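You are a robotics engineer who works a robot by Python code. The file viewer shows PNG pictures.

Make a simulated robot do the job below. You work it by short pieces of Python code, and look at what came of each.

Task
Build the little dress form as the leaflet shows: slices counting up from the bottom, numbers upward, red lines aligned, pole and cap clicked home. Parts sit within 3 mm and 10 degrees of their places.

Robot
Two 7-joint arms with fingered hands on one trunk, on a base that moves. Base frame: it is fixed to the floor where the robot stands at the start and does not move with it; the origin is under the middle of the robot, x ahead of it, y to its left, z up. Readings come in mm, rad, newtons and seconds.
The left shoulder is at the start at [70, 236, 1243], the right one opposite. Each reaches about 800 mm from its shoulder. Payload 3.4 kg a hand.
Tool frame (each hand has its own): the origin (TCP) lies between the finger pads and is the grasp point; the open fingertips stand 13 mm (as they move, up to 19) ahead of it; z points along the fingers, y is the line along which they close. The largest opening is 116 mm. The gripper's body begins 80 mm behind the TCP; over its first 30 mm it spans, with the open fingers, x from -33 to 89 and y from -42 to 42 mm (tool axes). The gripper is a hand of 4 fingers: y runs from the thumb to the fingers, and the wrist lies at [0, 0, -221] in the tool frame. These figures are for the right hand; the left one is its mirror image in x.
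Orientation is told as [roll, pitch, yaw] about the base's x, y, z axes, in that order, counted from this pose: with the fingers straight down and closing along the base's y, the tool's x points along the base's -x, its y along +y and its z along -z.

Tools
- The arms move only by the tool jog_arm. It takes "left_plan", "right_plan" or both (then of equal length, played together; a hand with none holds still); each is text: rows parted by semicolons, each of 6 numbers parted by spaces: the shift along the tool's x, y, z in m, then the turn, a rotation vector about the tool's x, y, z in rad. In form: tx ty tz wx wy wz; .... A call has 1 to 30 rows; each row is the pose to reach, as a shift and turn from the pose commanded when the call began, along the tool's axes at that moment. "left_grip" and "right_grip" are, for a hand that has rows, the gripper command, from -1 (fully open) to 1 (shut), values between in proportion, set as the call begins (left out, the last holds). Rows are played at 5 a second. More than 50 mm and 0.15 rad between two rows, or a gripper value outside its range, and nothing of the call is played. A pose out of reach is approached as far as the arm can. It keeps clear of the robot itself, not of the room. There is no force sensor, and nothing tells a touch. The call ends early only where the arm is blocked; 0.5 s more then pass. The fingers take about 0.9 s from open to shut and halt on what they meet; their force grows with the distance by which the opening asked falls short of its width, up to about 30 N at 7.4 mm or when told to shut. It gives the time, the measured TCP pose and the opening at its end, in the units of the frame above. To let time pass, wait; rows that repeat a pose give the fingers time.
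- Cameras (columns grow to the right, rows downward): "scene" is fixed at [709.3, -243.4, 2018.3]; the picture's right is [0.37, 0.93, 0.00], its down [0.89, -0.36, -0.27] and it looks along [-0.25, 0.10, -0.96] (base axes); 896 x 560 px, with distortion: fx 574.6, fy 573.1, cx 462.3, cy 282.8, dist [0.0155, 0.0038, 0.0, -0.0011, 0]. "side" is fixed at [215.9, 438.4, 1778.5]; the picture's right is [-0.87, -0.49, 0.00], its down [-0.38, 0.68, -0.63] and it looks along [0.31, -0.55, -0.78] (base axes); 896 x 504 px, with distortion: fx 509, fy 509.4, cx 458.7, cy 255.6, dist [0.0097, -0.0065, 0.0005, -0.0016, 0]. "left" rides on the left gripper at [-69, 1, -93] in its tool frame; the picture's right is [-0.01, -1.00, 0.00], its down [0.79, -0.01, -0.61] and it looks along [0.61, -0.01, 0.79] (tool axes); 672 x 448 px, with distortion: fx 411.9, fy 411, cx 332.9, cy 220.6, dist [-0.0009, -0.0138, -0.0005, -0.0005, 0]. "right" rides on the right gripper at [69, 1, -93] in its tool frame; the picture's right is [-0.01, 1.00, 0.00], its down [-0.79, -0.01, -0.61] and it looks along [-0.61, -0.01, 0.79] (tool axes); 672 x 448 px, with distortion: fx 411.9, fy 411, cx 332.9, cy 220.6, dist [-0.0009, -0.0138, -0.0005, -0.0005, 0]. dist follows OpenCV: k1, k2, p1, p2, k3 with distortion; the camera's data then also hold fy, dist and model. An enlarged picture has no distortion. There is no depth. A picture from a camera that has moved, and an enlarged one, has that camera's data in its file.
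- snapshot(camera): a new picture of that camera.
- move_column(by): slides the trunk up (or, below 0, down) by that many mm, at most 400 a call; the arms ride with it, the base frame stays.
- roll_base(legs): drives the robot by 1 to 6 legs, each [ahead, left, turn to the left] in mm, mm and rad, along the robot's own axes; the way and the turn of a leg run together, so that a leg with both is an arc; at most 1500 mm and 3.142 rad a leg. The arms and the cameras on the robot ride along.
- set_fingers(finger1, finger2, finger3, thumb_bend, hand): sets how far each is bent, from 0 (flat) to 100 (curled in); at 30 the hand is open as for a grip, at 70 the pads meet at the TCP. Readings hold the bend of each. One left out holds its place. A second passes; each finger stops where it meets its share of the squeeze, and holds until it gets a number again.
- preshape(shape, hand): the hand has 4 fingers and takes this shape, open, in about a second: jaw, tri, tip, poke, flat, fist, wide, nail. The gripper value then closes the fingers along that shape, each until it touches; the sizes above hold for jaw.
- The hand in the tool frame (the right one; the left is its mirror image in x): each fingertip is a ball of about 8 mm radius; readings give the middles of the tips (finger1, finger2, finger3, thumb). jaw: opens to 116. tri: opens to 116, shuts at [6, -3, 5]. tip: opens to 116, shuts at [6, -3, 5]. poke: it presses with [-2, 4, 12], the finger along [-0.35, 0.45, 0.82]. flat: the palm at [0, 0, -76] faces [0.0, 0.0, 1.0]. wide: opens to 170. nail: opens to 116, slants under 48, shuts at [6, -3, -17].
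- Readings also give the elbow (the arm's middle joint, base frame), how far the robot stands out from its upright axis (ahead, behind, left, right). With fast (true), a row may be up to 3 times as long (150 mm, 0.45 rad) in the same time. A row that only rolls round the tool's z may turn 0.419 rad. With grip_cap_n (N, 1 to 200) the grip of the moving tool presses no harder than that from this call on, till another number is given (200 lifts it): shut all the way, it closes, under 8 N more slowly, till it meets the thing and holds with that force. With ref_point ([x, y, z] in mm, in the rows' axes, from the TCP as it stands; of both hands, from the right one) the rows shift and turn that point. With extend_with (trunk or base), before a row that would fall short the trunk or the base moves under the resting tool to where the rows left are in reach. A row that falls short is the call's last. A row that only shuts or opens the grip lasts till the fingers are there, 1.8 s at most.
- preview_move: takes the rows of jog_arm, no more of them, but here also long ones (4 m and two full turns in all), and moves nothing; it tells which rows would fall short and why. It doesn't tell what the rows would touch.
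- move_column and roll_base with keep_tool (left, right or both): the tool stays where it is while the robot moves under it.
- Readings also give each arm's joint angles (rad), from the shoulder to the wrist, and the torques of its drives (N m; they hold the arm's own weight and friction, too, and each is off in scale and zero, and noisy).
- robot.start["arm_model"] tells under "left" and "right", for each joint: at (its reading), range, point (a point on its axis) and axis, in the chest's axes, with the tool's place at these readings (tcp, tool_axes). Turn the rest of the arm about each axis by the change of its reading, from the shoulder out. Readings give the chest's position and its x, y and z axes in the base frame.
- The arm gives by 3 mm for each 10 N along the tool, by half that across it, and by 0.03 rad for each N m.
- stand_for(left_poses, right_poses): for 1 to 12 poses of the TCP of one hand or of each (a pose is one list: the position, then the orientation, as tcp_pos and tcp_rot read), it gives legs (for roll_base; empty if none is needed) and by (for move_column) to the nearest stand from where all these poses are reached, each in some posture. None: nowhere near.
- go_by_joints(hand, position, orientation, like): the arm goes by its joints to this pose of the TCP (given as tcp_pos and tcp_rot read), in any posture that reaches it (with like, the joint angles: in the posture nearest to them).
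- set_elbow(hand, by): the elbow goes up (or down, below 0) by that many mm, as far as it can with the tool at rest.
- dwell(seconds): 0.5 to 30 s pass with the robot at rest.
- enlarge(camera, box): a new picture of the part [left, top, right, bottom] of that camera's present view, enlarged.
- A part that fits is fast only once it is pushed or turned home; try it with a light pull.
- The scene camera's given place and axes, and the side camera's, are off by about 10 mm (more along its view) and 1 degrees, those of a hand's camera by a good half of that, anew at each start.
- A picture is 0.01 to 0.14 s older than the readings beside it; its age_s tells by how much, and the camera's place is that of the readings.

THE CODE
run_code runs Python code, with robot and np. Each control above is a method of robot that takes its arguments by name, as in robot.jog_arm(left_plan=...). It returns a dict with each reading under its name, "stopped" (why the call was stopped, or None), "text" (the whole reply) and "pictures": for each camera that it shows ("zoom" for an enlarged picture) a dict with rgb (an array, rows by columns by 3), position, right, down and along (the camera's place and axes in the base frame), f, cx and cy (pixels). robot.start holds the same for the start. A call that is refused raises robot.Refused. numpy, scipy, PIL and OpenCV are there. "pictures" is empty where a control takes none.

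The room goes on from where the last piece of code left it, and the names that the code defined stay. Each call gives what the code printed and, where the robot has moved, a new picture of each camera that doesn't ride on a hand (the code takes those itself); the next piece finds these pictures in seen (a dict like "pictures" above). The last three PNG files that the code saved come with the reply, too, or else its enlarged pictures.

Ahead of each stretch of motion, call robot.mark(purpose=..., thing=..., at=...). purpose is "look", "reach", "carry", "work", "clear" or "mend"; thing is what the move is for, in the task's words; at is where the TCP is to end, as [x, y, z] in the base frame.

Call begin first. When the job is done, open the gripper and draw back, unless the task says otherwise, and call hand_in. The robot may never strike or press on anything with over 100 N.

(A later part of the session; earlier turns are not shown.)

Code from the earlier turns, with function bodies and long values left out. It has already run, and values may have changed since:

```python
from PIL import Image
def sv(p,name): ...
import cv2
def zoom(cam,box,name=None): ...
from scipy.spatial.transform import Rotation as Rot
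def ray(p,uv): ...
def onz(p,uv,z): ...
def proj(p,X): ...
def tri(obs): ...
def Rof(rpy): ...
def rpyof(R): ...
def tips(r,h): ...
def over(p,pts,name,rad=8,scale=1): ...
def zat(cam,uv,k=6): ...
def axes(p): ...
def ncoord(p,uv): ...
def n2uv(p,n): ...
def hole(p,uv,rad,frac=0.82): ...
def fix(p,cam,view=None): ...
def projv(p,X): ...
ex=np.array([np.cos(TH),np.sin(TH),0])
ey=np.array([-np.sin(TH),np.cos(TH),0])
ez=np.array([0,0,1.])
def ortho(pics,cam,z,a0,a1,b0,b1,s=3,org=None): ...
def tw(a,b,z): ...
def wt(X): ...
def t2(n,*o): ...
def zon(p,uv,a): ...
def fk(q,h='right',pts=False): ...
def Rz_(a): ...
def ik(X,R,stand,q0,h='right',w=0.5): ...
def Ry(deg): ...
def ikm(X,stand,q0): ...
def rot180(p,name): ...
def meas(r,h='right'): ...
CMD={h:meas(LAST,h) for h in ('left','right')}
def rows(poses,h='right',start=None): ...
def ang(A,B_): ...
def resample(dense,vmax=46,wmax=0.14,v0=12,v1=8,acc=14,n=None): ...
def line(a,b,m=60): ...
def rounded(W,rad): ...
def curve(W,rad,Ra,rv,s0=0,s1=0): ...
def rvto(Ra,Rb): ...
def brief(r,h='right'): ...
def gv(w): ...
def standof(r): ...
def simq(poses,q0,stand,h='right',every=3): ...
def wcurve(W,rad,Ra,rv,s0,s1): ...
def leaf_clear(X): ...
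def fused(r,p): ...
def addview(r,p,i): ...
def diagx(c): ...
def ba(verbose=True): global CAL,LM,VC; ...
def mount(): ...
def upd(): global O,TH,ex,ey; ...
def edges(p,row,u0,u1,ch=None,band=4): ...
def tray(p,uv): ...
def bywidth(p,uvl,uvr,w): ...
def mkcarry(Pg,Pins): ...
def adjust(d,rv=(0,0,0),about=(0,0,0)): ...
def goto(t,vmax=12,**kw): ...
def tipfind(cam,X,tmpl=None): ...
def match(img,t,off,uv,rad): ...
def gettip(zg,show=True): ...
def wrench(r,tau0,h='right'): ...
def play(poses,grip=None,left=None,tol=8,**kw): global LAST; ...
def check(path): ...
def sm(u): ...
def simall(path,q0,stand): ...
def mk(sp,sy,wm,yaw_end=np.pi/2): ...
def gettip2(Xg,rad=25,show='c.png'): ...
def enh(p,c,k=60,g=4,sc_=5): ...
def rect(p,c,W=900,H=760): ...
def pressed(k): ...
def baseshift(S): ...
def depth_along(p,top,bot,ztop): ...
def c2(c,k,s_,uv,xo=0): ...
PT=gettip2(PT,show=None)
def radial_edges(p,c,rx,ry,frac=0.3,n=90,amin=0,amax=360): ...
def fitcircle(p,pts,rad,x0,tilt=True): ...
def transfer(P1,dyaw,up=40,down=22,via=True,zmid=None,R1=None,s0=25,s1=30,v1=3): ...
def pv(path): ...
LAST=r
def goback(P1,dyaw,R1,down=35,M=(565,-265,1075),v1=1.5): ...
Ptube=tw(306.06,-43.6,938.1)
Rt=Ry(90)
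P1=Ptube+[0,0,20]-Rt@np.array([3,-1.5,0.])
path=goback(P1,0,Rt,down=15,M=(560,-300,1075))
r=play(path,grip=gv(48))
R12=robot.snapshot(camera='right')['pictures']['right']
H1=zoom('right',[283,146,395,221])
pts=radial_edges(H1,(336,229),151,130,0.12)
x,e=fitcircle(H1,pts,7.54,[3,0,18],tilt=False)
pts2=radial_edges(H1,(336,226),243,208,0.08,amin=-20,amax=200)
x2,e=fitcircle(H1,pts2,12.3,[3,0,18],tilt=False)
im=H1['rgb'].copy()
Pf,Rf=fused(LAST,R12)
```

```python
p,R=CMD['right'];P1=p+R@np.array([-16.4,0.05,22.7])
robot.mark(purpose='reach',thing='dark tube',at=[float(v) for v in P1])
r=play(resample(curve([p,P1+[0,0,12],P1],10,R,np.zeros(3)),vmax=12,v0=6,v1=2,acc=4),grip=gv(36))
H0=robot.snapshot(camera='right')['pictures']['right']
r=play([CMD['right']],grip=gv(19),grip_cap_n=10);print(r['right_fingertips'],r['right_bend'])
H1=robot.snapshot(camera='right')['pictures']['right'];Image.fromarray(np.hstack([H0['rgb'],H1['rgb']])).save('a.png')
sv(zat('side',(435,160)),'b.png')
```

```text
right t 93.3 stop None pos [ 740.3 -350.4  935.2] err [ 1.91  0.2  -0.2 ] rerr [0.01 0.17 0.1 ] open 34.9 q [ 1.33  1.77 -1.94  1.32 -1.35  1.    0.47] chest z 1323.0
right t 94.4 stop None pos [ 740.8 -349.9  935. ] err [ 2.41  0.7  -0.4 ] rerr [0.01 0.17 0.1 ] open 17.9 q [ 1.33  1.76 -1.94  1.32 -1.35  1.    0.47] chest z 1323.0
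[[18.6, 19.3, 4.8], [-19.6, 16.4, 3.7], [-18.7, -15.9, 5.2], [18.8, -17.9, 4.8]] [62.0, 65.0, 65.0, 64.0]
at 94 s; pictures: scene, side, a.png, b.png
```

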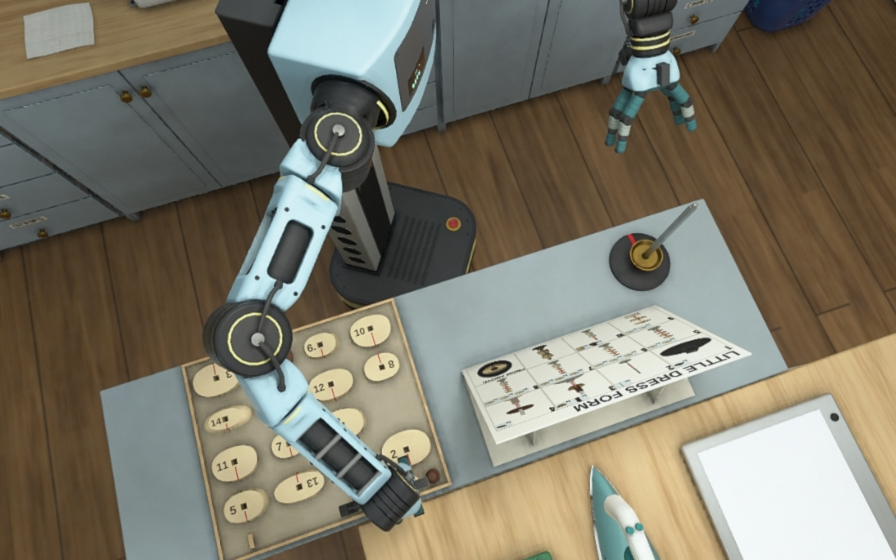

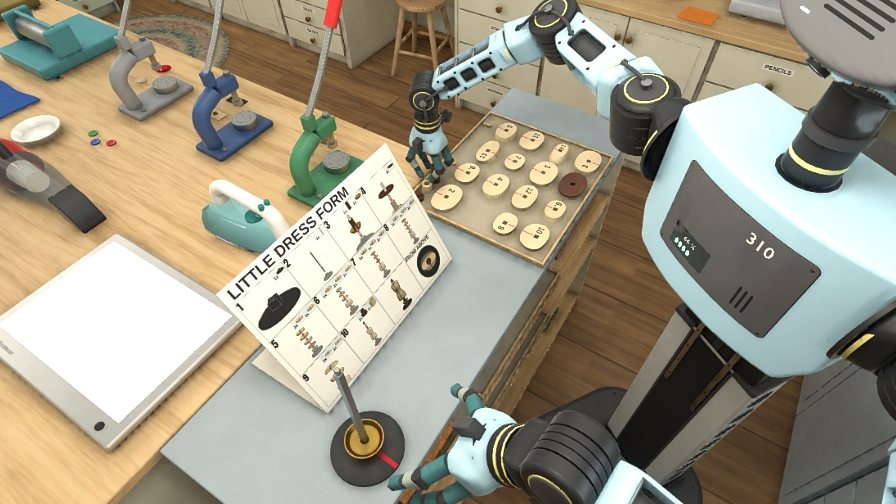

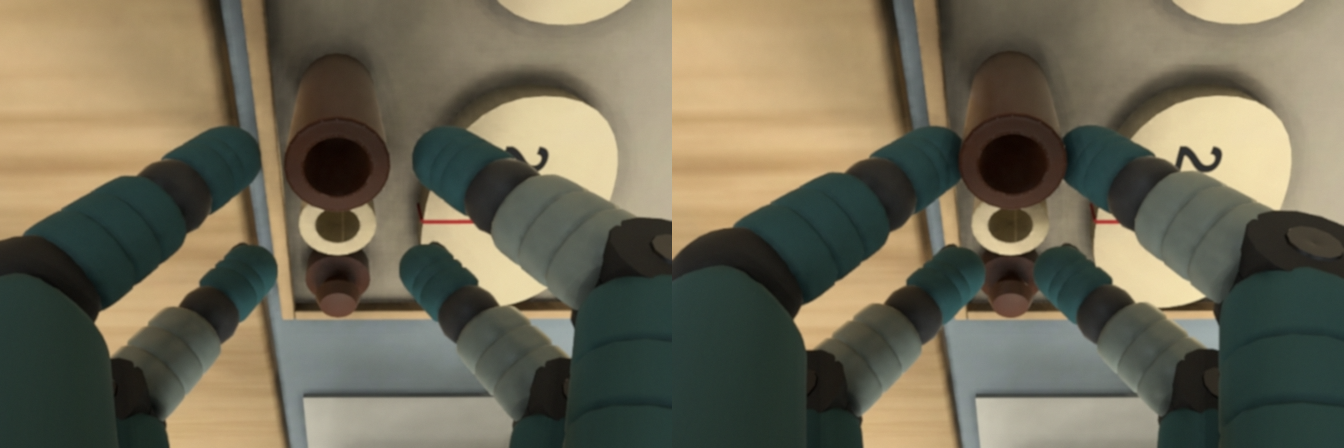

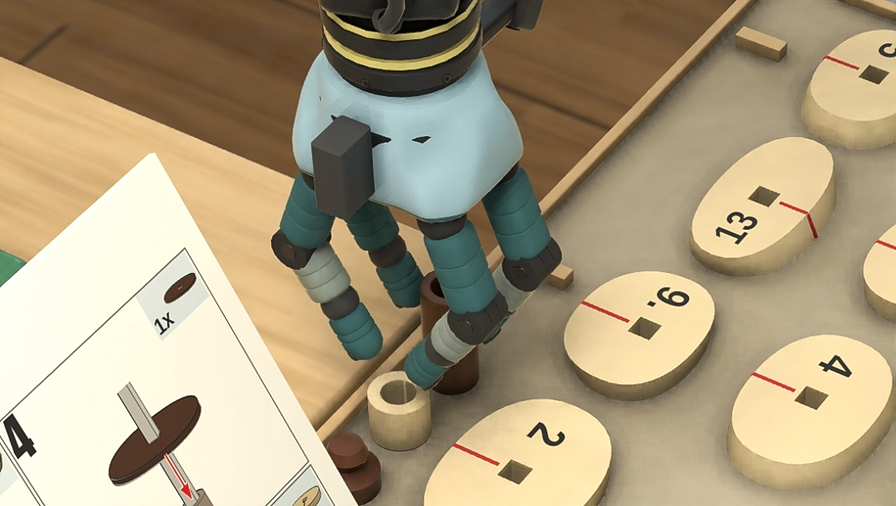

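```python
def carry_path(P1,dyaw,R1,up=45,down=35,M=(572,-245,1095),s0=30):
    p,R=CMD['right']
    P,s=rounded([p,p+[0,0,up+25],np.array(M,float),P1+[0,0,down],P1],[35,160,28]);u=sm((s-s0)/(s[-1]-s0-down))
    rvx=rvto(Rz_(np.radians(dyaw))@R,R1);assert np.linalg.norm(rvx)<0.2
    return resample([(a,Rot.from_rotvec(rvx*k).as_matrix()@Rz_(np.radians(dyaw)*k)@R) for a,k in zip(P,u)],vmax=48,wmax=0.145,v0=10,v1=1.5,acc=9)
H1=zoom('right',[275,120,405,207]);pts=radial_edges(H1,(336,228),170,154,0.12)
x,e=fitcircle(H1,pts,7.54,[19,0,-3],tilt=False);print('hole',x[:3],e);HOLE=x[:3].copy()
Rt=Ry(270);P1=PT+[0,0,5]-Rt@(HOLE+[0,0,49.4])
path=carry_path(P1,180,Rt,M=(565,-260,1120));assert pv(path)
robot.mark(purpose='carry',thing='dark tube',at=[float(v) for v in P1])
r=play(path);print(r['right_fingertips'],r['right_elbow'])
R13=robot.snapshot(camera='right')['pictures']['right'];L7=robot.snapshot(camera='left')['pictures']['left']
Image.fromarray(np.hstack([R13['rgb'],L7['rgb']])).save('a.png')
LZ=zoom('left',[248,290,418,403],'b.png');SZ=zat('scene',(700,200));sv(SZ,'c.png')
```

```text
hole [21.38  0.63 -3.11] 0.020996861440462755
28 rows; every row is in reach ; leaflet 60.0
right t 101.2 stop None pos [ 496.3  240.4 1231.1] err [-0.02  0.78  1.7 ] rerr [-0.07 -0.17 -0.04] open 20.3 q [ 1.78  0.27 -1.49  0.93 -1.49  1.8  -1.48] chest z 1326.1
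[[18.3, 18.1, 4.4], [-19.9, 16.9, 4.6], [-19.0, -17.2, 5.1], [19.2, -18.0, 4.1]] [477.6, -60.1, 1385.6]
at 102 s; pictures: scene, side, a.png, b.png, c.png
```

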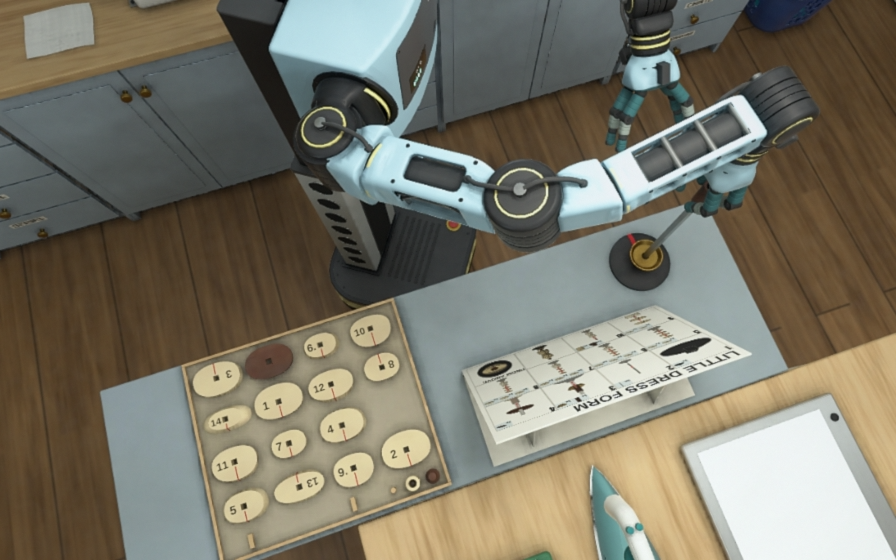

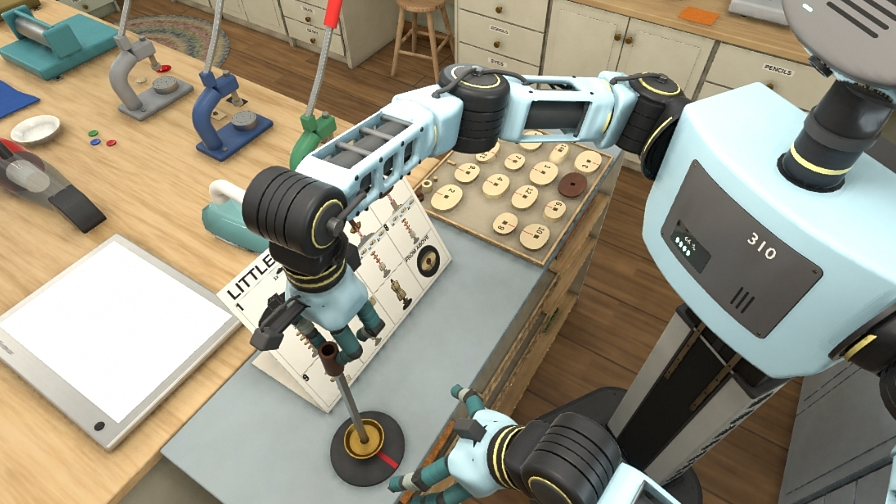

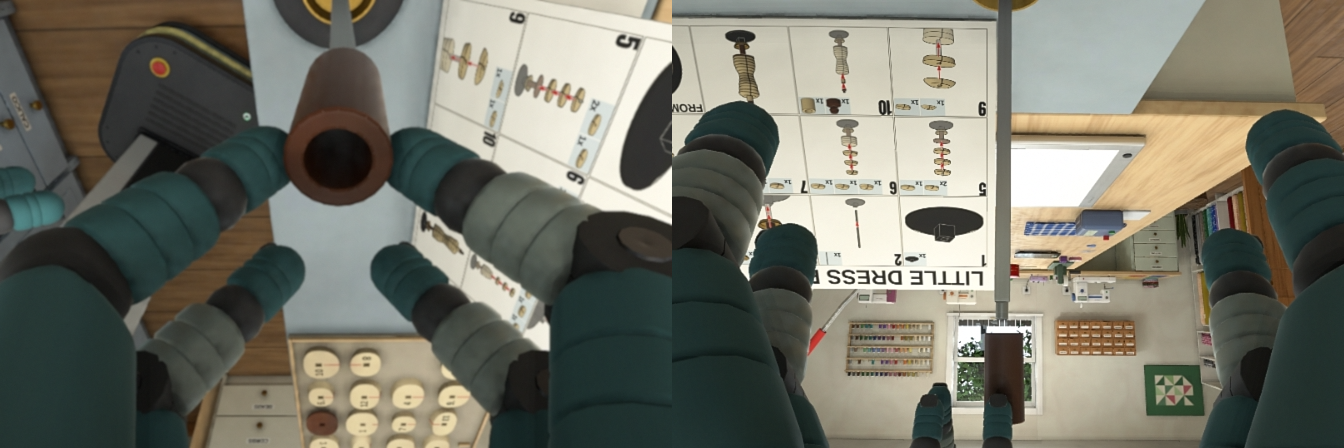

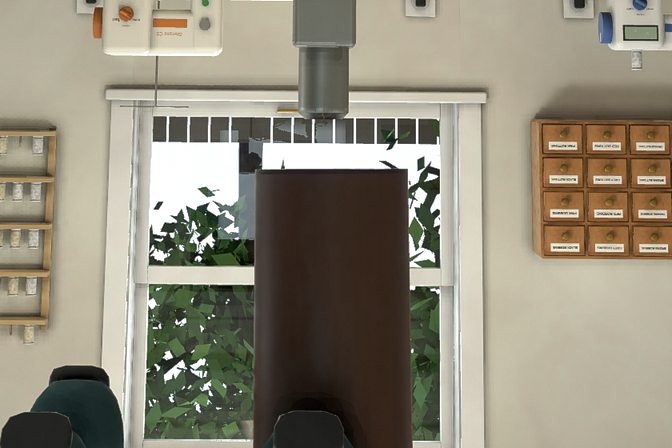

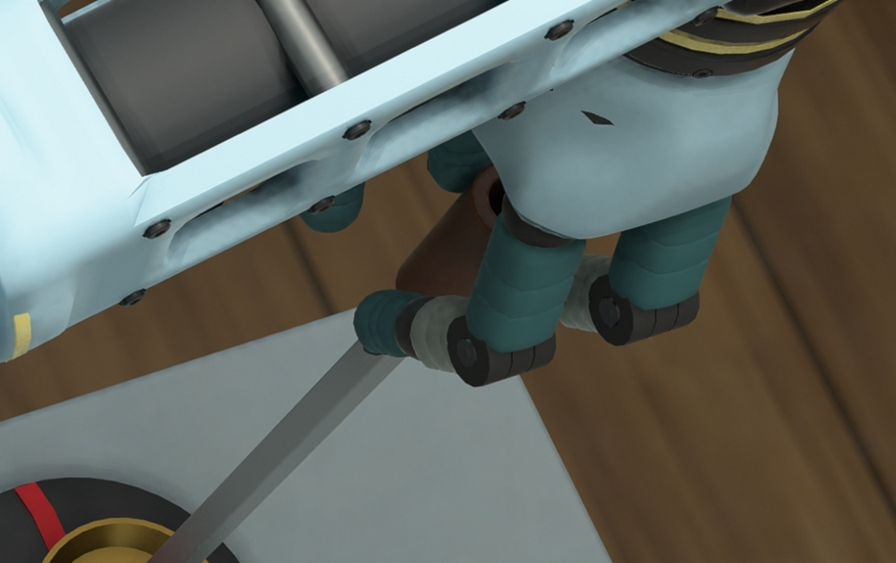

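```python
H1=zoom('right',[285,10,397,85],'a.png');H2=zoom('right',[275,85,405,172],'b.png')
for row in (30,100,190): print('pole',row,edges(H1,row,230,440))
for row in (400,440): print('tube',row,edges(H1,row,80,600))
for row in (60,200,360): print('tube2',row,edges(H2,row,30,640))
Pf,Rf=fused(LAST,R13);print('pole tip in tool',Rf.T@(PT-Pf))
```

```text
pole 30 [(np.float64(275.53), np.float64(40.0)), (np.float64(395.09), np.float64(36.7))]
pole 100 [(np.float64(272.77), np.float64(26.2)), (np.float64(405.45), np.float64(31.4))]
pole 190 [(np.float64(269.09), np.float64(28.0)), (np.float64(419.2), np.float64(36.6))]
tube 400 [(np.float64(127.33), np.float64(37.3)), (np.float64(570.23), np.float64(9.7))]
tube 440 [(np.float64(114.72), np.float64(38.4))]
tube2 60 [(np.float64(129.31), np.float64(43.5)), (np.float64(560.61), np.float64(12.5))]
tube2 200 [(np.float64(85.36), np.float64(46.2)), (np.float64(583.34), np.float64(17.1))]
tube2 360 [(np.float64(44.34), np.float64(12.9)), (np.float64(147.81), np.float64(6.2)), (np.float64(153.38), np.float64(5.0)), (np.float64(500.32), np.float64(11.2)), (np.float64(606.4), np.float64(14.5)), (np.float64(619.48), np.float64(6.2)), (np.float64(625.38), np.float64(3.9))]
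pole tip in tool [21.25  0.19 52.46]
at 102 s; pictures: a.png, b.png
```

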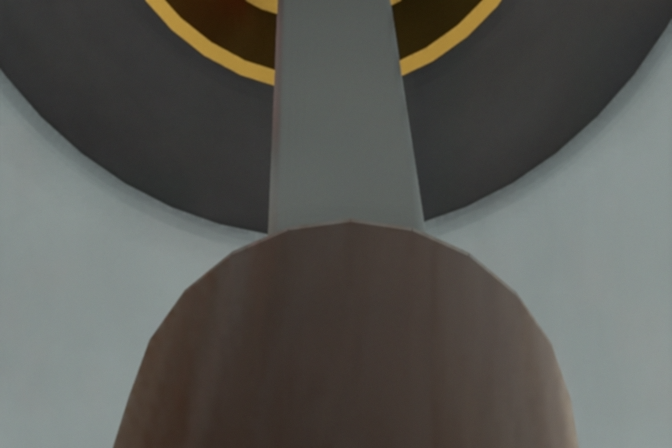

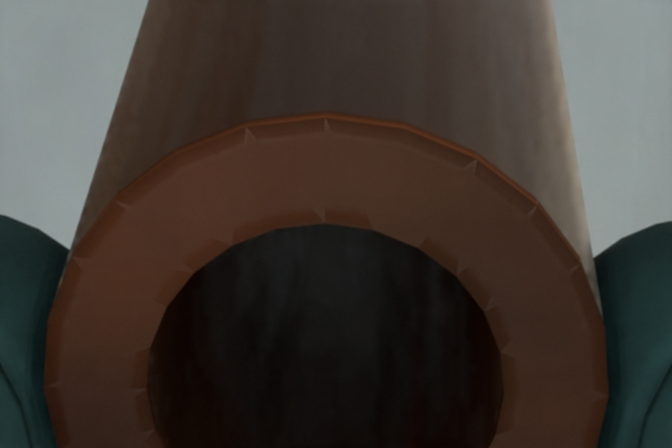

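```python
def midray(p,ul,ur,v):
    o,d=tray(p,[(ul,v),(ur,v)]);d=d/np.linalg.norm(d,axis=1,keepdims=True);return o,d.mean(0)
def yat(o,d,x): return o+d*(x-o[0])/d[0]
up=Rf.T@ez;print('up in tool',up)
for v,a,b in ((30,275.5,395.1),(100,272.8,405.5),(190,269.1,419.2)):
    o,d=midray(H1,a,b,v);X=yat(o,d,21.3+3);print('pole',X,'at z=47',(X+up*(47-X[2])/up[2])[1].round(2))
for H,v,a,b in ((H1,400,127.3,570.2),(H2,60,129.3,560.6),(H2,200,85.4,583.3)):
    o,d=midray(H,a,b,v);print('tube',yat(o,d,23.5))
H3=zoom('right',[275,115,405,202]);pts=radial_edges(H3,(326,225),176,156,0.12);x,e=fitcircle(H3,pts,7.54,[21,0,-3],tilt=False);print('hole',x[:3],e)
print([edges(LZ,v,230,440) for v in (10,80,190,290,380)])
```

```text
up in tool [-0.  0. -1.]
pole [ 24.3    1.66 148.29] at z=47 2.05
pole [ 24.3    1.78 121.16] at z=47 2.07
pole [24.3   1.92 93.54] at z=47 2.1
tube [23.5   1.76 51.39]
tube [23.5   1.15 33.62]
tube [23.5   0.48 14.46]
hole [22.77 -0.01 -3.38] 0.04662480956115722
[[(np.float64(292.67), np.float64(112.1)), (np.float64(355.59), np.float64(150.4)), (np.float64(405.05), np.float64(63.0)), (np.float64(435.02), np.float64(93.8)), (np.float64(435.36), np.float64(38.1))], [(np.float64(297.91), np.float64(48.2)), (np.float64(348.28), np.float64(144.2))], [(np.float64(238.32), np.float64(164.3)), (np.float64(255.32), np.float64(50.6)), (np.float64(407.99), np.float64(96.2)), (np.float64(411.53), np.float64(60.9)), (np.float64(414.83), np.float64(78.0)), (np.float64(417.0), np.float64(55.4)), (np.float64(425.98), np.float64(66.5))], [(np.float64(232.32), np.float64(35.1)), (np.float64(253.68), np.float64(60.1)), (np.float64(254.43), np.float64(33.1)), (np.float64(409.34), np.float64(101.5)), (np.float64(414.65), np.float64(113.1)), (np.float64(429.75), np.float64(60.9)),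 (np.float64(436.46), np.float64(65.4))], [(np.float64(242.65), np.float64(22.3)), (np.float64(251.36), np.float64(15.2)), (np.float64(252.83), np.float64(32.5)), (np.float64(253.63), np.float64(33.1)), (np.float64(411.23), np.float64(19.7)), (np.float64(414.17), np.float64(30.0)), (np.float64(420.65), np.float64(25.1)), (np.float64(431.44), np.float64(21.5))]]
at 102 s; pictures: 356_zoom.png
```

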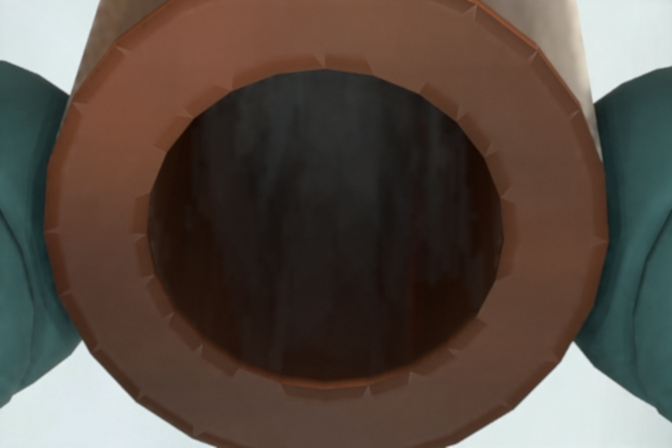

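```python
bot=np.array([22.0,1.6,46.0])
t=adjust(0.5*ex-1.37*ey,np.radians(1.9*ey+0.9*ex),bot)
h=line(CMD['right'],t,3)[1]
r=play([(h[0]-1.5*ez,h[1])]+[(t[0]-k*ez,t[1]) for k in (4.5,8,11.5,14.3,16,16.7)]);print(r['right_fingertips'])
LZ=zoom('left',[248,280,418,393],'c.png');H1=zoom('right',[285,10,397,85],'a.png');H2=zoom('right',[275,85,405,172])
for row in (30,100,190): print('pole',row,edges(H1,row,230,440))
for row in (400,): print('tube',row,edges(H1,row,80,600))
for row in (60,200): print('tube2',row,edges(H2,row,30,640))
```

```text
right t 103.3 stop None pos [ 500.4  235.9 1212.7] err [ 2.16 -1.54  0.32] rerr [ 0.02  0.1  -0.08] open 19.7 q [ 1.74  0.32 -1.49  0.99 -1.48  1.75 -1.47] chest z 1326.1
[[18.7, 18.2, 5.8], [-19.9, 16.9, 4.6], [-19.0, -17.2, 5.1], [19.0, -16.9, 4.1]]
pole 30 [(np.float64(273.67), np.float64(14.1)), (np.float64(278.57), np.float64(16.1)), (np.float64(306.2), np.float64(31.2)), (np.float64(423.63), np.float64(26.8))]
pole 100 [(np.float64(250.7), np.float64(13.6)), (np.float64(254.37), np.float64(14.5)), (np.float64(281.62), np.float64(10.8)), (np.float64(285.47), np.float64(10.3)), (np.float64(288.47), np.float64(11.0)), (np.float64(292.14), np.float64(24.6)), (np.float64(425.82), np.float64(40.6))]
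pole 190 [(np.float64(274.24), np.float64(24.6)), (np.float64(427.5), np.float64(30.9))]
tube 400 [(np.float64(493.66), np.float64(2.8)), (np.float64(495.14), np.float64(3.0)), (np.float64(504.52), np.float64(5.1)), (np.float64(508.64), np.float64(3.4)), (np.float64(510.22), np.float64(3.1)), (np.float64(514.11), np.float64(4.4)), (np.float64(517.4), np.float64(10.6))]
tube2 60 [(np.float64(97.15), np.float64(49.2))]
tube2 200 [(np.float64(73.19), np.float64(55.4)), (np.float64(547.71), np.float64(14.5))]
at 103 s; pictures: scene, side, c.png, a.png
```

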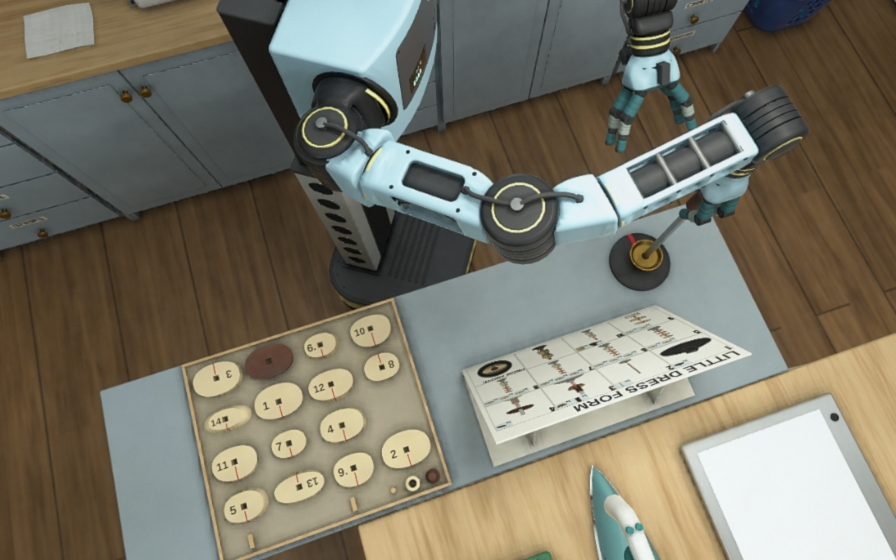

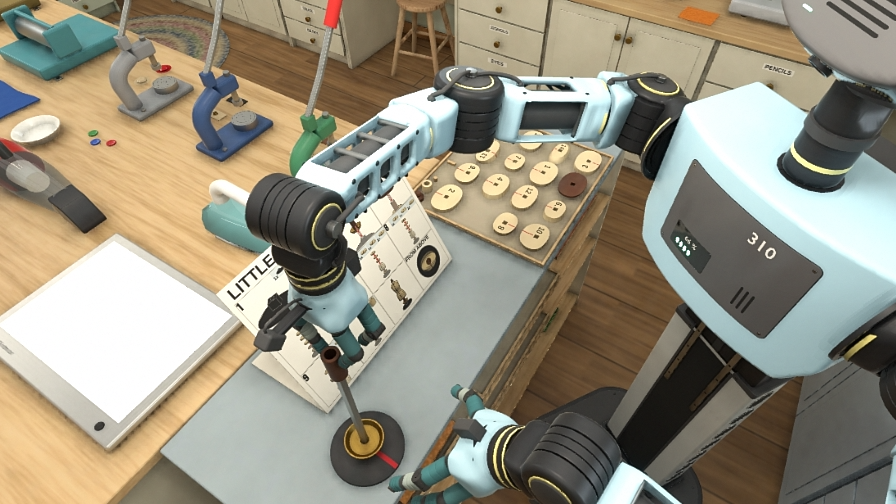

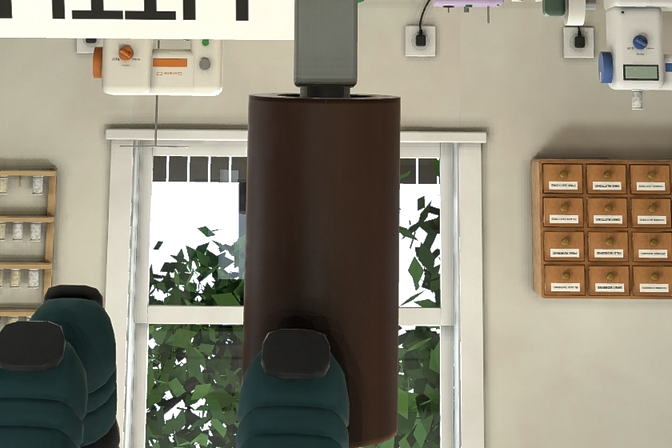

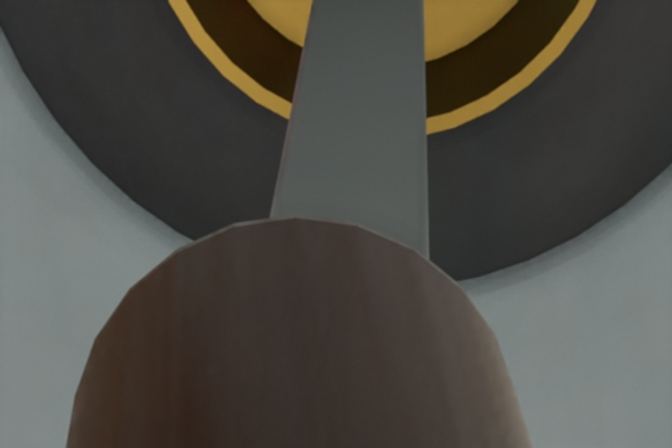

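```python
R14=robot.snapshot(camera='right')['pictures']['right'];Pf,Rf=fused(LAST,R14);up=Rf.T@ez;print(up*1000)
H3=zoom('right',[275,115,405,202]);Image.fromarray(np.vstack([np.hstack([R14['rgb'],H2['rgb']]),np.hstack([H1['rgb'],H3['rgb']])])).save('a.png')
pts=radial_edges(H3,(326,225),176,156,0.15);x,e=fitcircle(H3,pts,7.54,[21,0,-3],tilt=False);print('hole',x[:3],e)
for v,a,b in ((30,306.2,423.6),(100,292.1,425.8),(190,274.2,427.5)):
    o,d=midray(H1,a,b,v);X=yat(o,d,26.5);print('pole',X,'at z=46',(X+up*(46-X[2])/up[2])[1].round(2))
print(edges(H1,400,40,200),edges(H2,60,400,640))
for H,v,a,b in ((H1,400,75,517.4),(H2,200,73.2,547.7)):
    o,d=midray(H,a,b,v);print('tube',yat(o,d,23.5))
```

```text
[  17.38  -33.51 -999.29]
hole [22.82  0.25 -3.11] 0.032722665087666414
pole [ 26.5    3.99 135.99] at z=46 0.97
pole [ 26.5    3.15 110.35] at z=46 0.99
pole [26.5   2.26 84.23] at z=46 0.98
[(np.float64(73.6), np.float64(45.4))] [(np.float64(506.38), np.float64(4.9)), (np.float64(509.3), np.float64(3.3)), (np.float64(513.45), np.float64(3.2)), (np.float64(517.62), np.float64(2.9)), (np.float64(521.94), np.float64(3.2)), (np.float64(529.21), np.float64(11.3))]
tube [23.5  -1.08 51.47]
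tube [23.5  -0.67 14.48]
at 103 s; pictures: a.png
```

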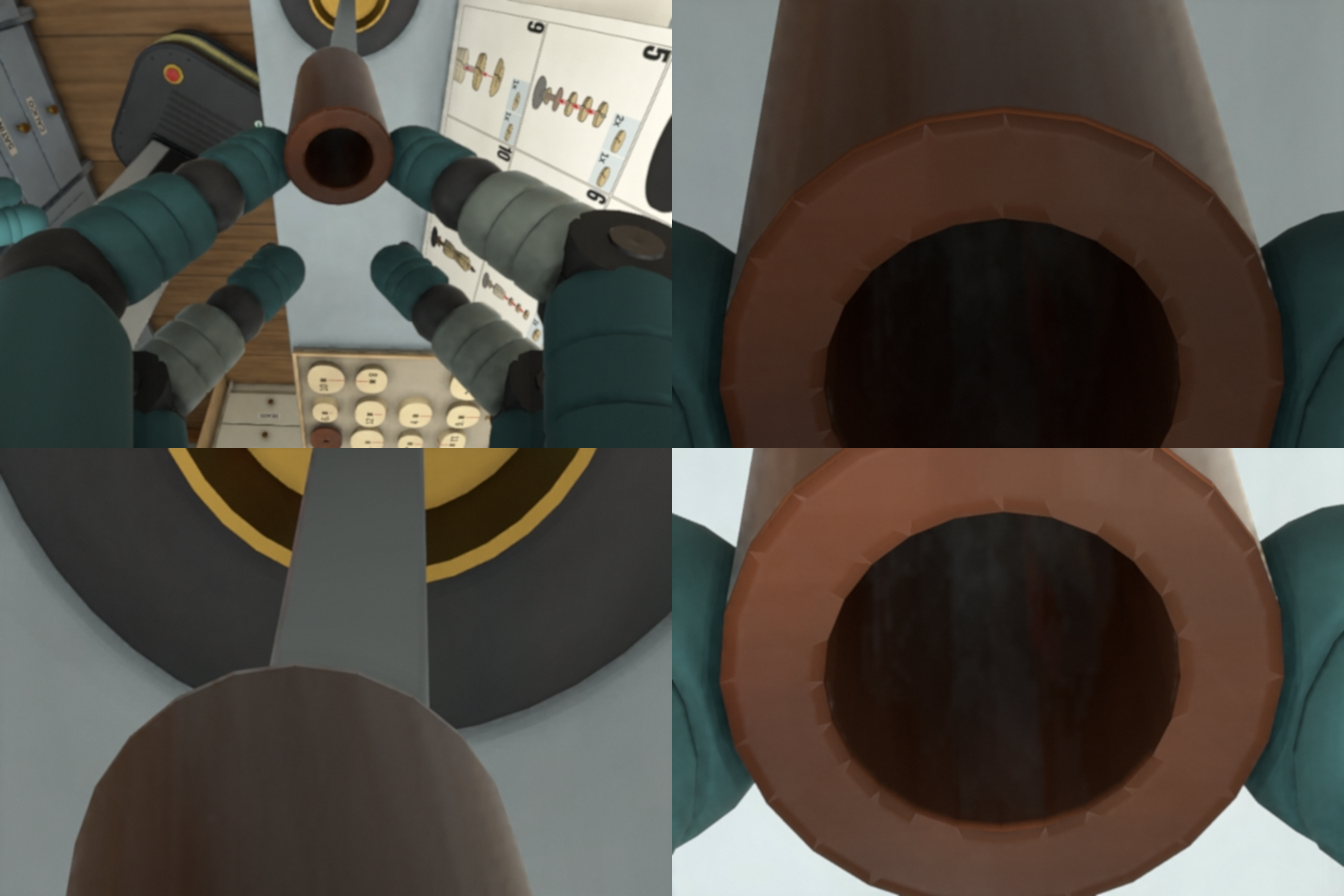

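```python
bot=np.array([22.8,-0.8,46.0])
t=adjust(1.7*ex+0.15*ey,np.radians(-2.5*ey),bot)
r=play([line(CMD['right'],t,3)[1],t,t]);print(r['right_fingertips'])
LZ=zoom('left',[248,280,418,393],'c.png');H1=zoom('right',[285,10,397,85],'a.png');sv(robot.snapshot(camera='right')['pictures']['right'],'b.png')
for row in (30,100,190): print('pole',row,edges(H1,row,230,460))
print('tube',edges(H1,400,40,200),edges(H1,400,480,640))
```

```text
right t 104.3 stop None pos [ 499.9  235.7 1212.5] err [ 1.94 -1.9   0.07] rerr [-0.04 -0.03 -0.01] open 18.4 q [ 1.75  0.33 -1.5   1.02 -1.51  1.75 -1.44] chest z 1326.1
[[19.3, 17.0, 3.6], [-19.9, 16.9, 4.6], [-19.0, -17.2, 5.1], [17.7, -18.5, 4.9]]
pole 30 [(np.float64(234.2), np.float64(42.4)), (np.float64(351.65), np.float64(33.8)), (np.float64(394.51), np.float64(14.3)), (np.float64(398.29), np.float64(12.3))]
pole 100 [(np.float64(362.77), np.float64(39.4)), (np.float64(381.51), np.float64(9.9)), (np.float64(383.48), np.float64(9.9)), (np.float64(386.57), np.float64(10.4)), (np.float64(388.49), np.float64(10.3)), (np.float64(390.42), np.float64(10.2)), (np.float64(412.62), np.float64(13.0)), (np.float64(415.54), np.float64(12.5)), (np.float64(417.48), np.float64(13.2))]
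pole 190 [(np.float64(375.74), np.float64(32.0))]
tube [(np.float64(125.32), np.float64(33.8))] [(np.float64(545.5), np.float64(4.3)), (np.float64(548.48), np.float64(4.9)), (np.float64(561.35), np.float64(12.6))]
at 104 s; pictures: scene, side, c.png, a.png, b.png
```

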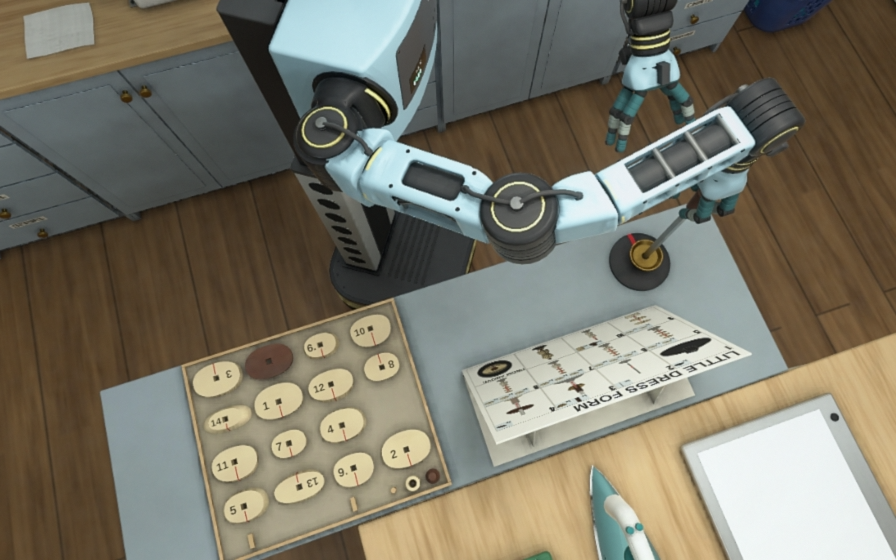

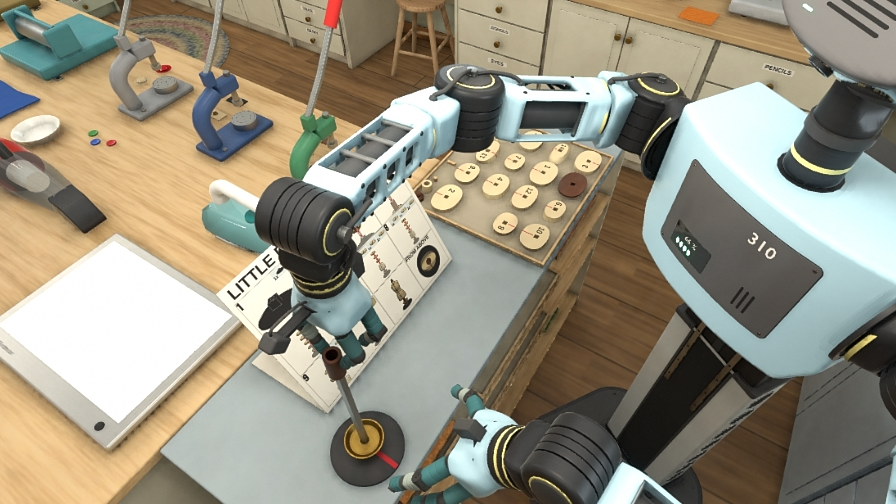

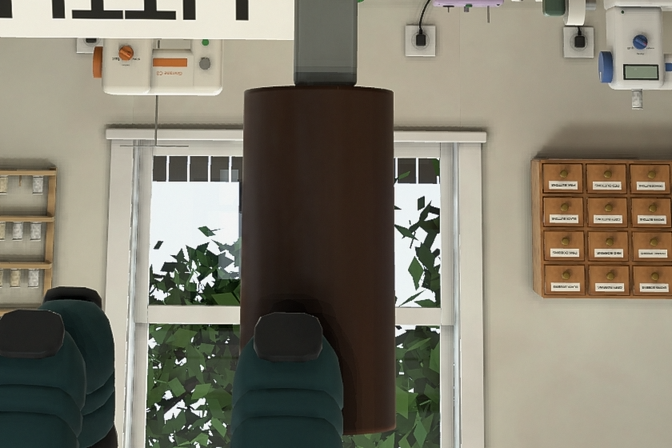

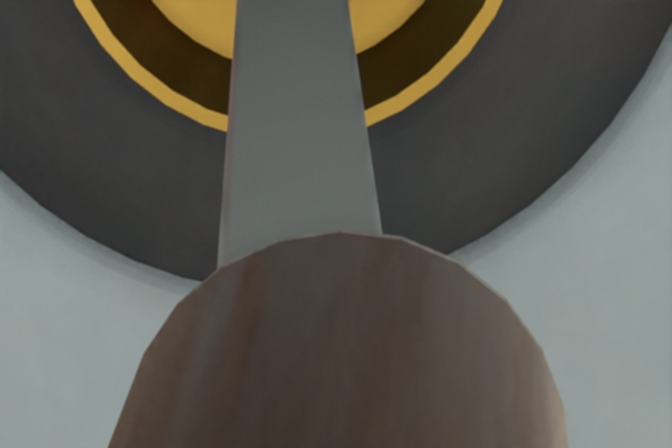

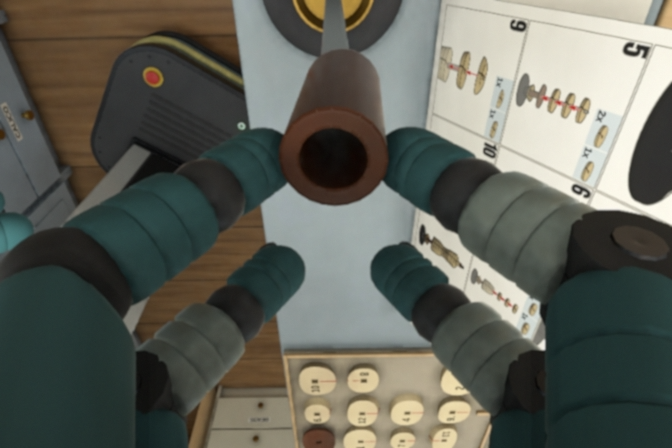

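```python
t=adjust(-1.9*ex+1.0*ey+0.8*ez)
r=play([line(CMD['right'],t,3)[1],t]);print(r['right_fingertips'])
LZ=zoom('left',[248,280,418,393],'c.png');H1=zoom('right',[285,10,397,85],'a.png')
for row in (30,190): print('pole',row,edges(H1,row,200,460))
print('tube',edges(H1,400,40,200),edges(H1,400,480,640))
```

```text
right t 105.3 stop None pos [ 497.3  239.2 1212. ] err [ 1.19  0.51 -1.23] rerr [-0.04  0.03 -0.01] open 19.2 q [ 1.75  0.31 -1.5   1.01 -1.51  1.75 -1.45] chest z 1326.1
[[19.0, 18.0, 4.9], [-19.9, 16.9, 4.6], [-19.0, -17.2, 5.1], [19.5, -16.5, 3.5]]
pole 30 [(np.float64(253.2), np.float64(41.9)), (np.float64(366.31), np.float64(32.7)), (np.float64(420.41), np.float64(20.6))]
pole 190 [(np.float64(244.0), np.float64(22.7)), (np.float64(391.4), np.float64(34.9))]
tube [(np.float64(82.35), np.float64(41.6))] [(np.float64(516.84), np.float64(4.8)), (np.float64(518.3), np.float64(4.9)), (np.float64(521.26), np.float64(3.8)), (np.float64(524.43), np.float64(3.0)), (np.float64(530.14), np.float64(11.3))]
at 105 s; pictures: scene, side, c.png, a.png
```

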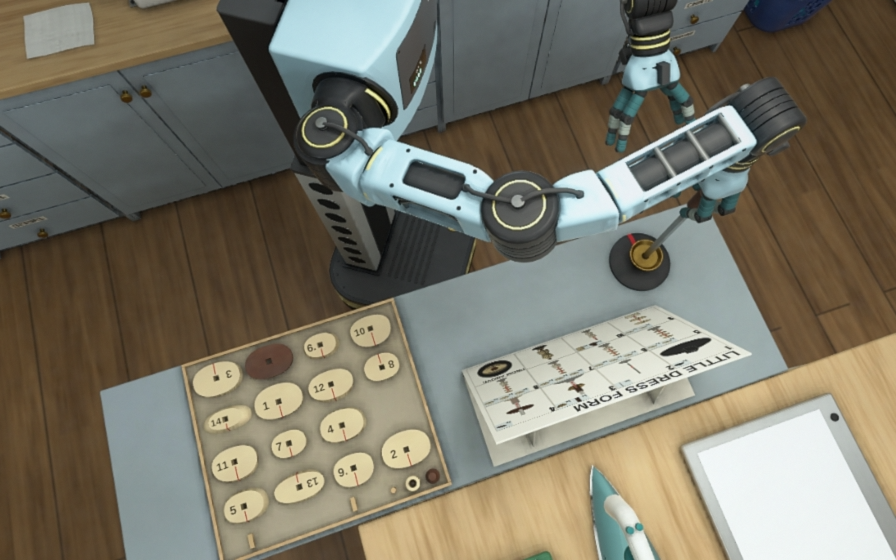

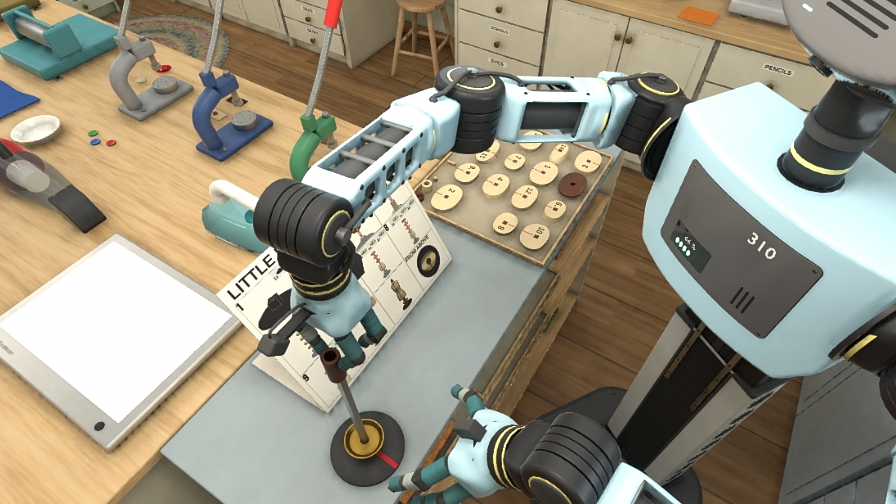

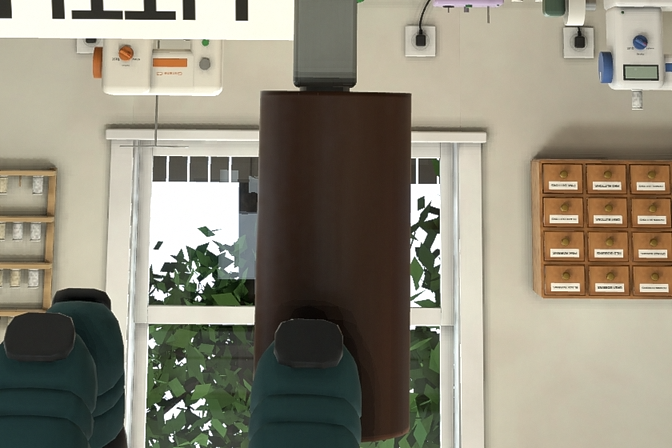

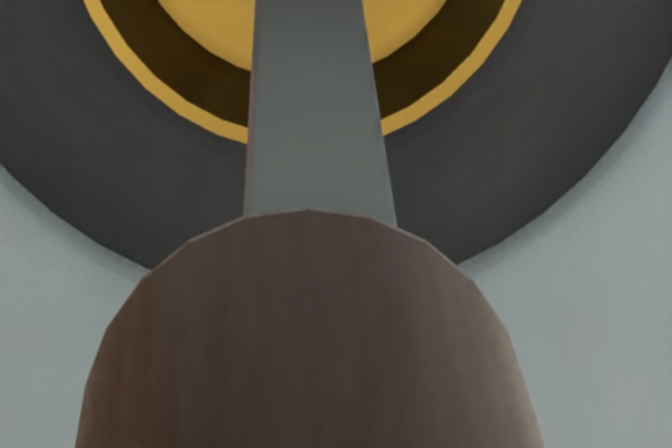

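```python
p,R=CMD['right'];p=p+1.0*ex-1.0*ey
r=play([(p-k*ez,R) for k in (0.3,1.2,2.2,3.2,4)]);print(r['right_fingertips'])
LZ=zoom('left',[248,280,418,393],'c.png');H1=zoom('right',[285,10,397,85],'a.png')
```

```text
right t 106.8 stop None pos [ 496.4  235.6 1210.8] err [-0.66 -2.04  1.57] rerr [-0.04  0.03 -0.01] open 19.2 q [ 1.74  0.33 -1.5   1.03 -1.51  1.75 -1.44] chest z 1326.1
[[19.1, 17.5, 5.3], [-19.9, 16.9, 4.6], [-19.0, -17.2, 5.1], [18.1, -18.0, 5.1]]
at 107 s; pictures: scene, side, c.png, a.png
```

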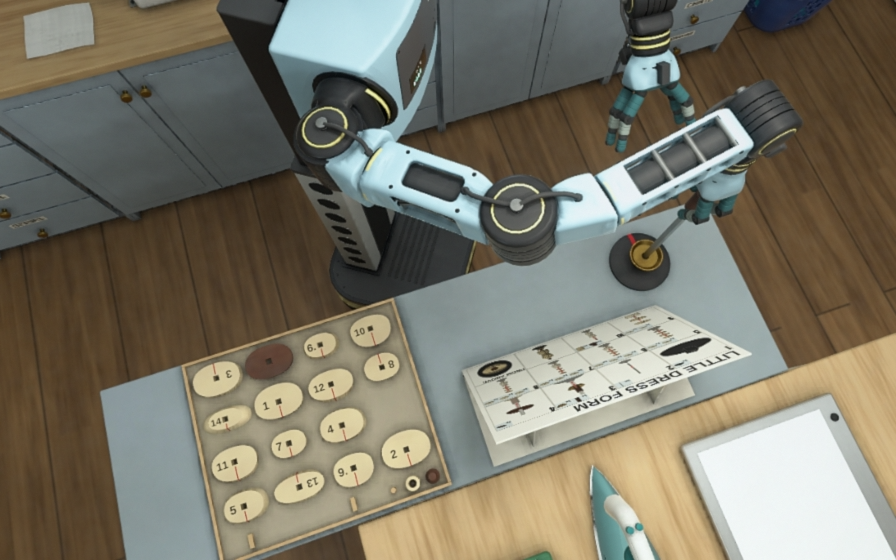

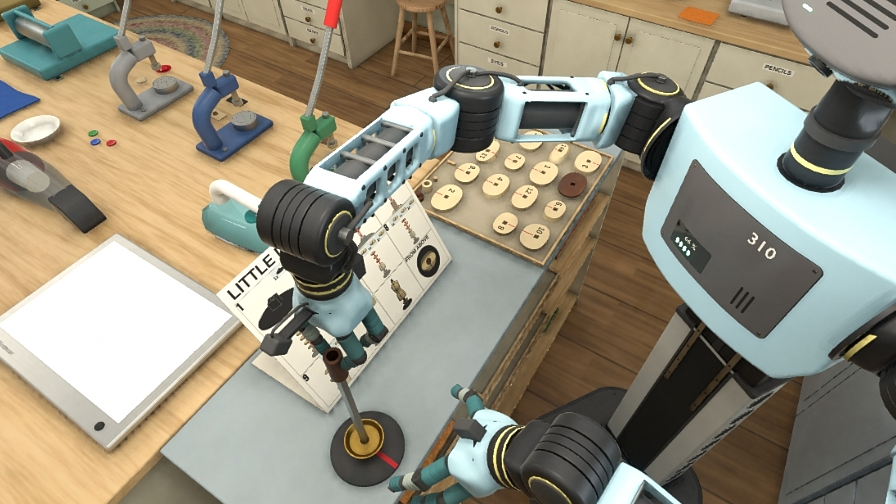

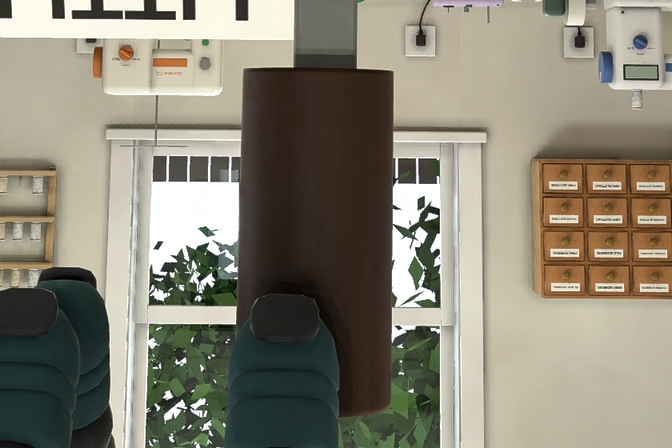

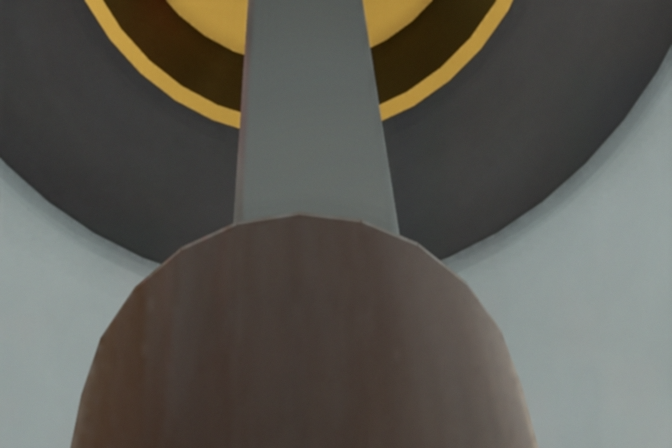

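```python
p,R=CMD['right'];p=p+0.5*ex+0.7*ey
robot.mark(purpose='carry',thing='dark tube',at=[float(v) for v in p-90*ez])
r=play([(p-k*ez,R) for k in (3,10,22,38,56,73,85,90)]);print(r['right_fingertips'])
H2=robot.snapshot(camera='right')['pictures']['right']
robot.mark(purpose='clear',thing='dark tube',at=[float(v) for v in CMD['right'][0]])
r=robot.preshape(shape='jaw',hand='right');LAST=r
H3=robot.snapshot(camera='right')['pictures']['right'];Image.fromarray(np.hstack([H2['rgb'],H3['rgb']])).save('a.png')
sv(zat('side',(360,425)),'b.png');LZ=zoom('left',[258,255,408,355],'c.png')
```

```text
right t 109.0 stop None pos [ 499.4  236.7 1117.5] err [ 1.81 -1.62 -1.73] rerr [-0.04  0.03 -0.01] open 19.1 q [ 1.59  0.37 -1.56  1.11 -1.58  1.59 -1.41] chest z 1326.1
[[19.1, 17.5, 5.3], [-19.9, 16.9, 4.6], [-19.0, -17.2, 5.1], [19.1, -16.8, 3.6]]
at 110 s; pictures: scene, side, a.png, b.png, c.png
```

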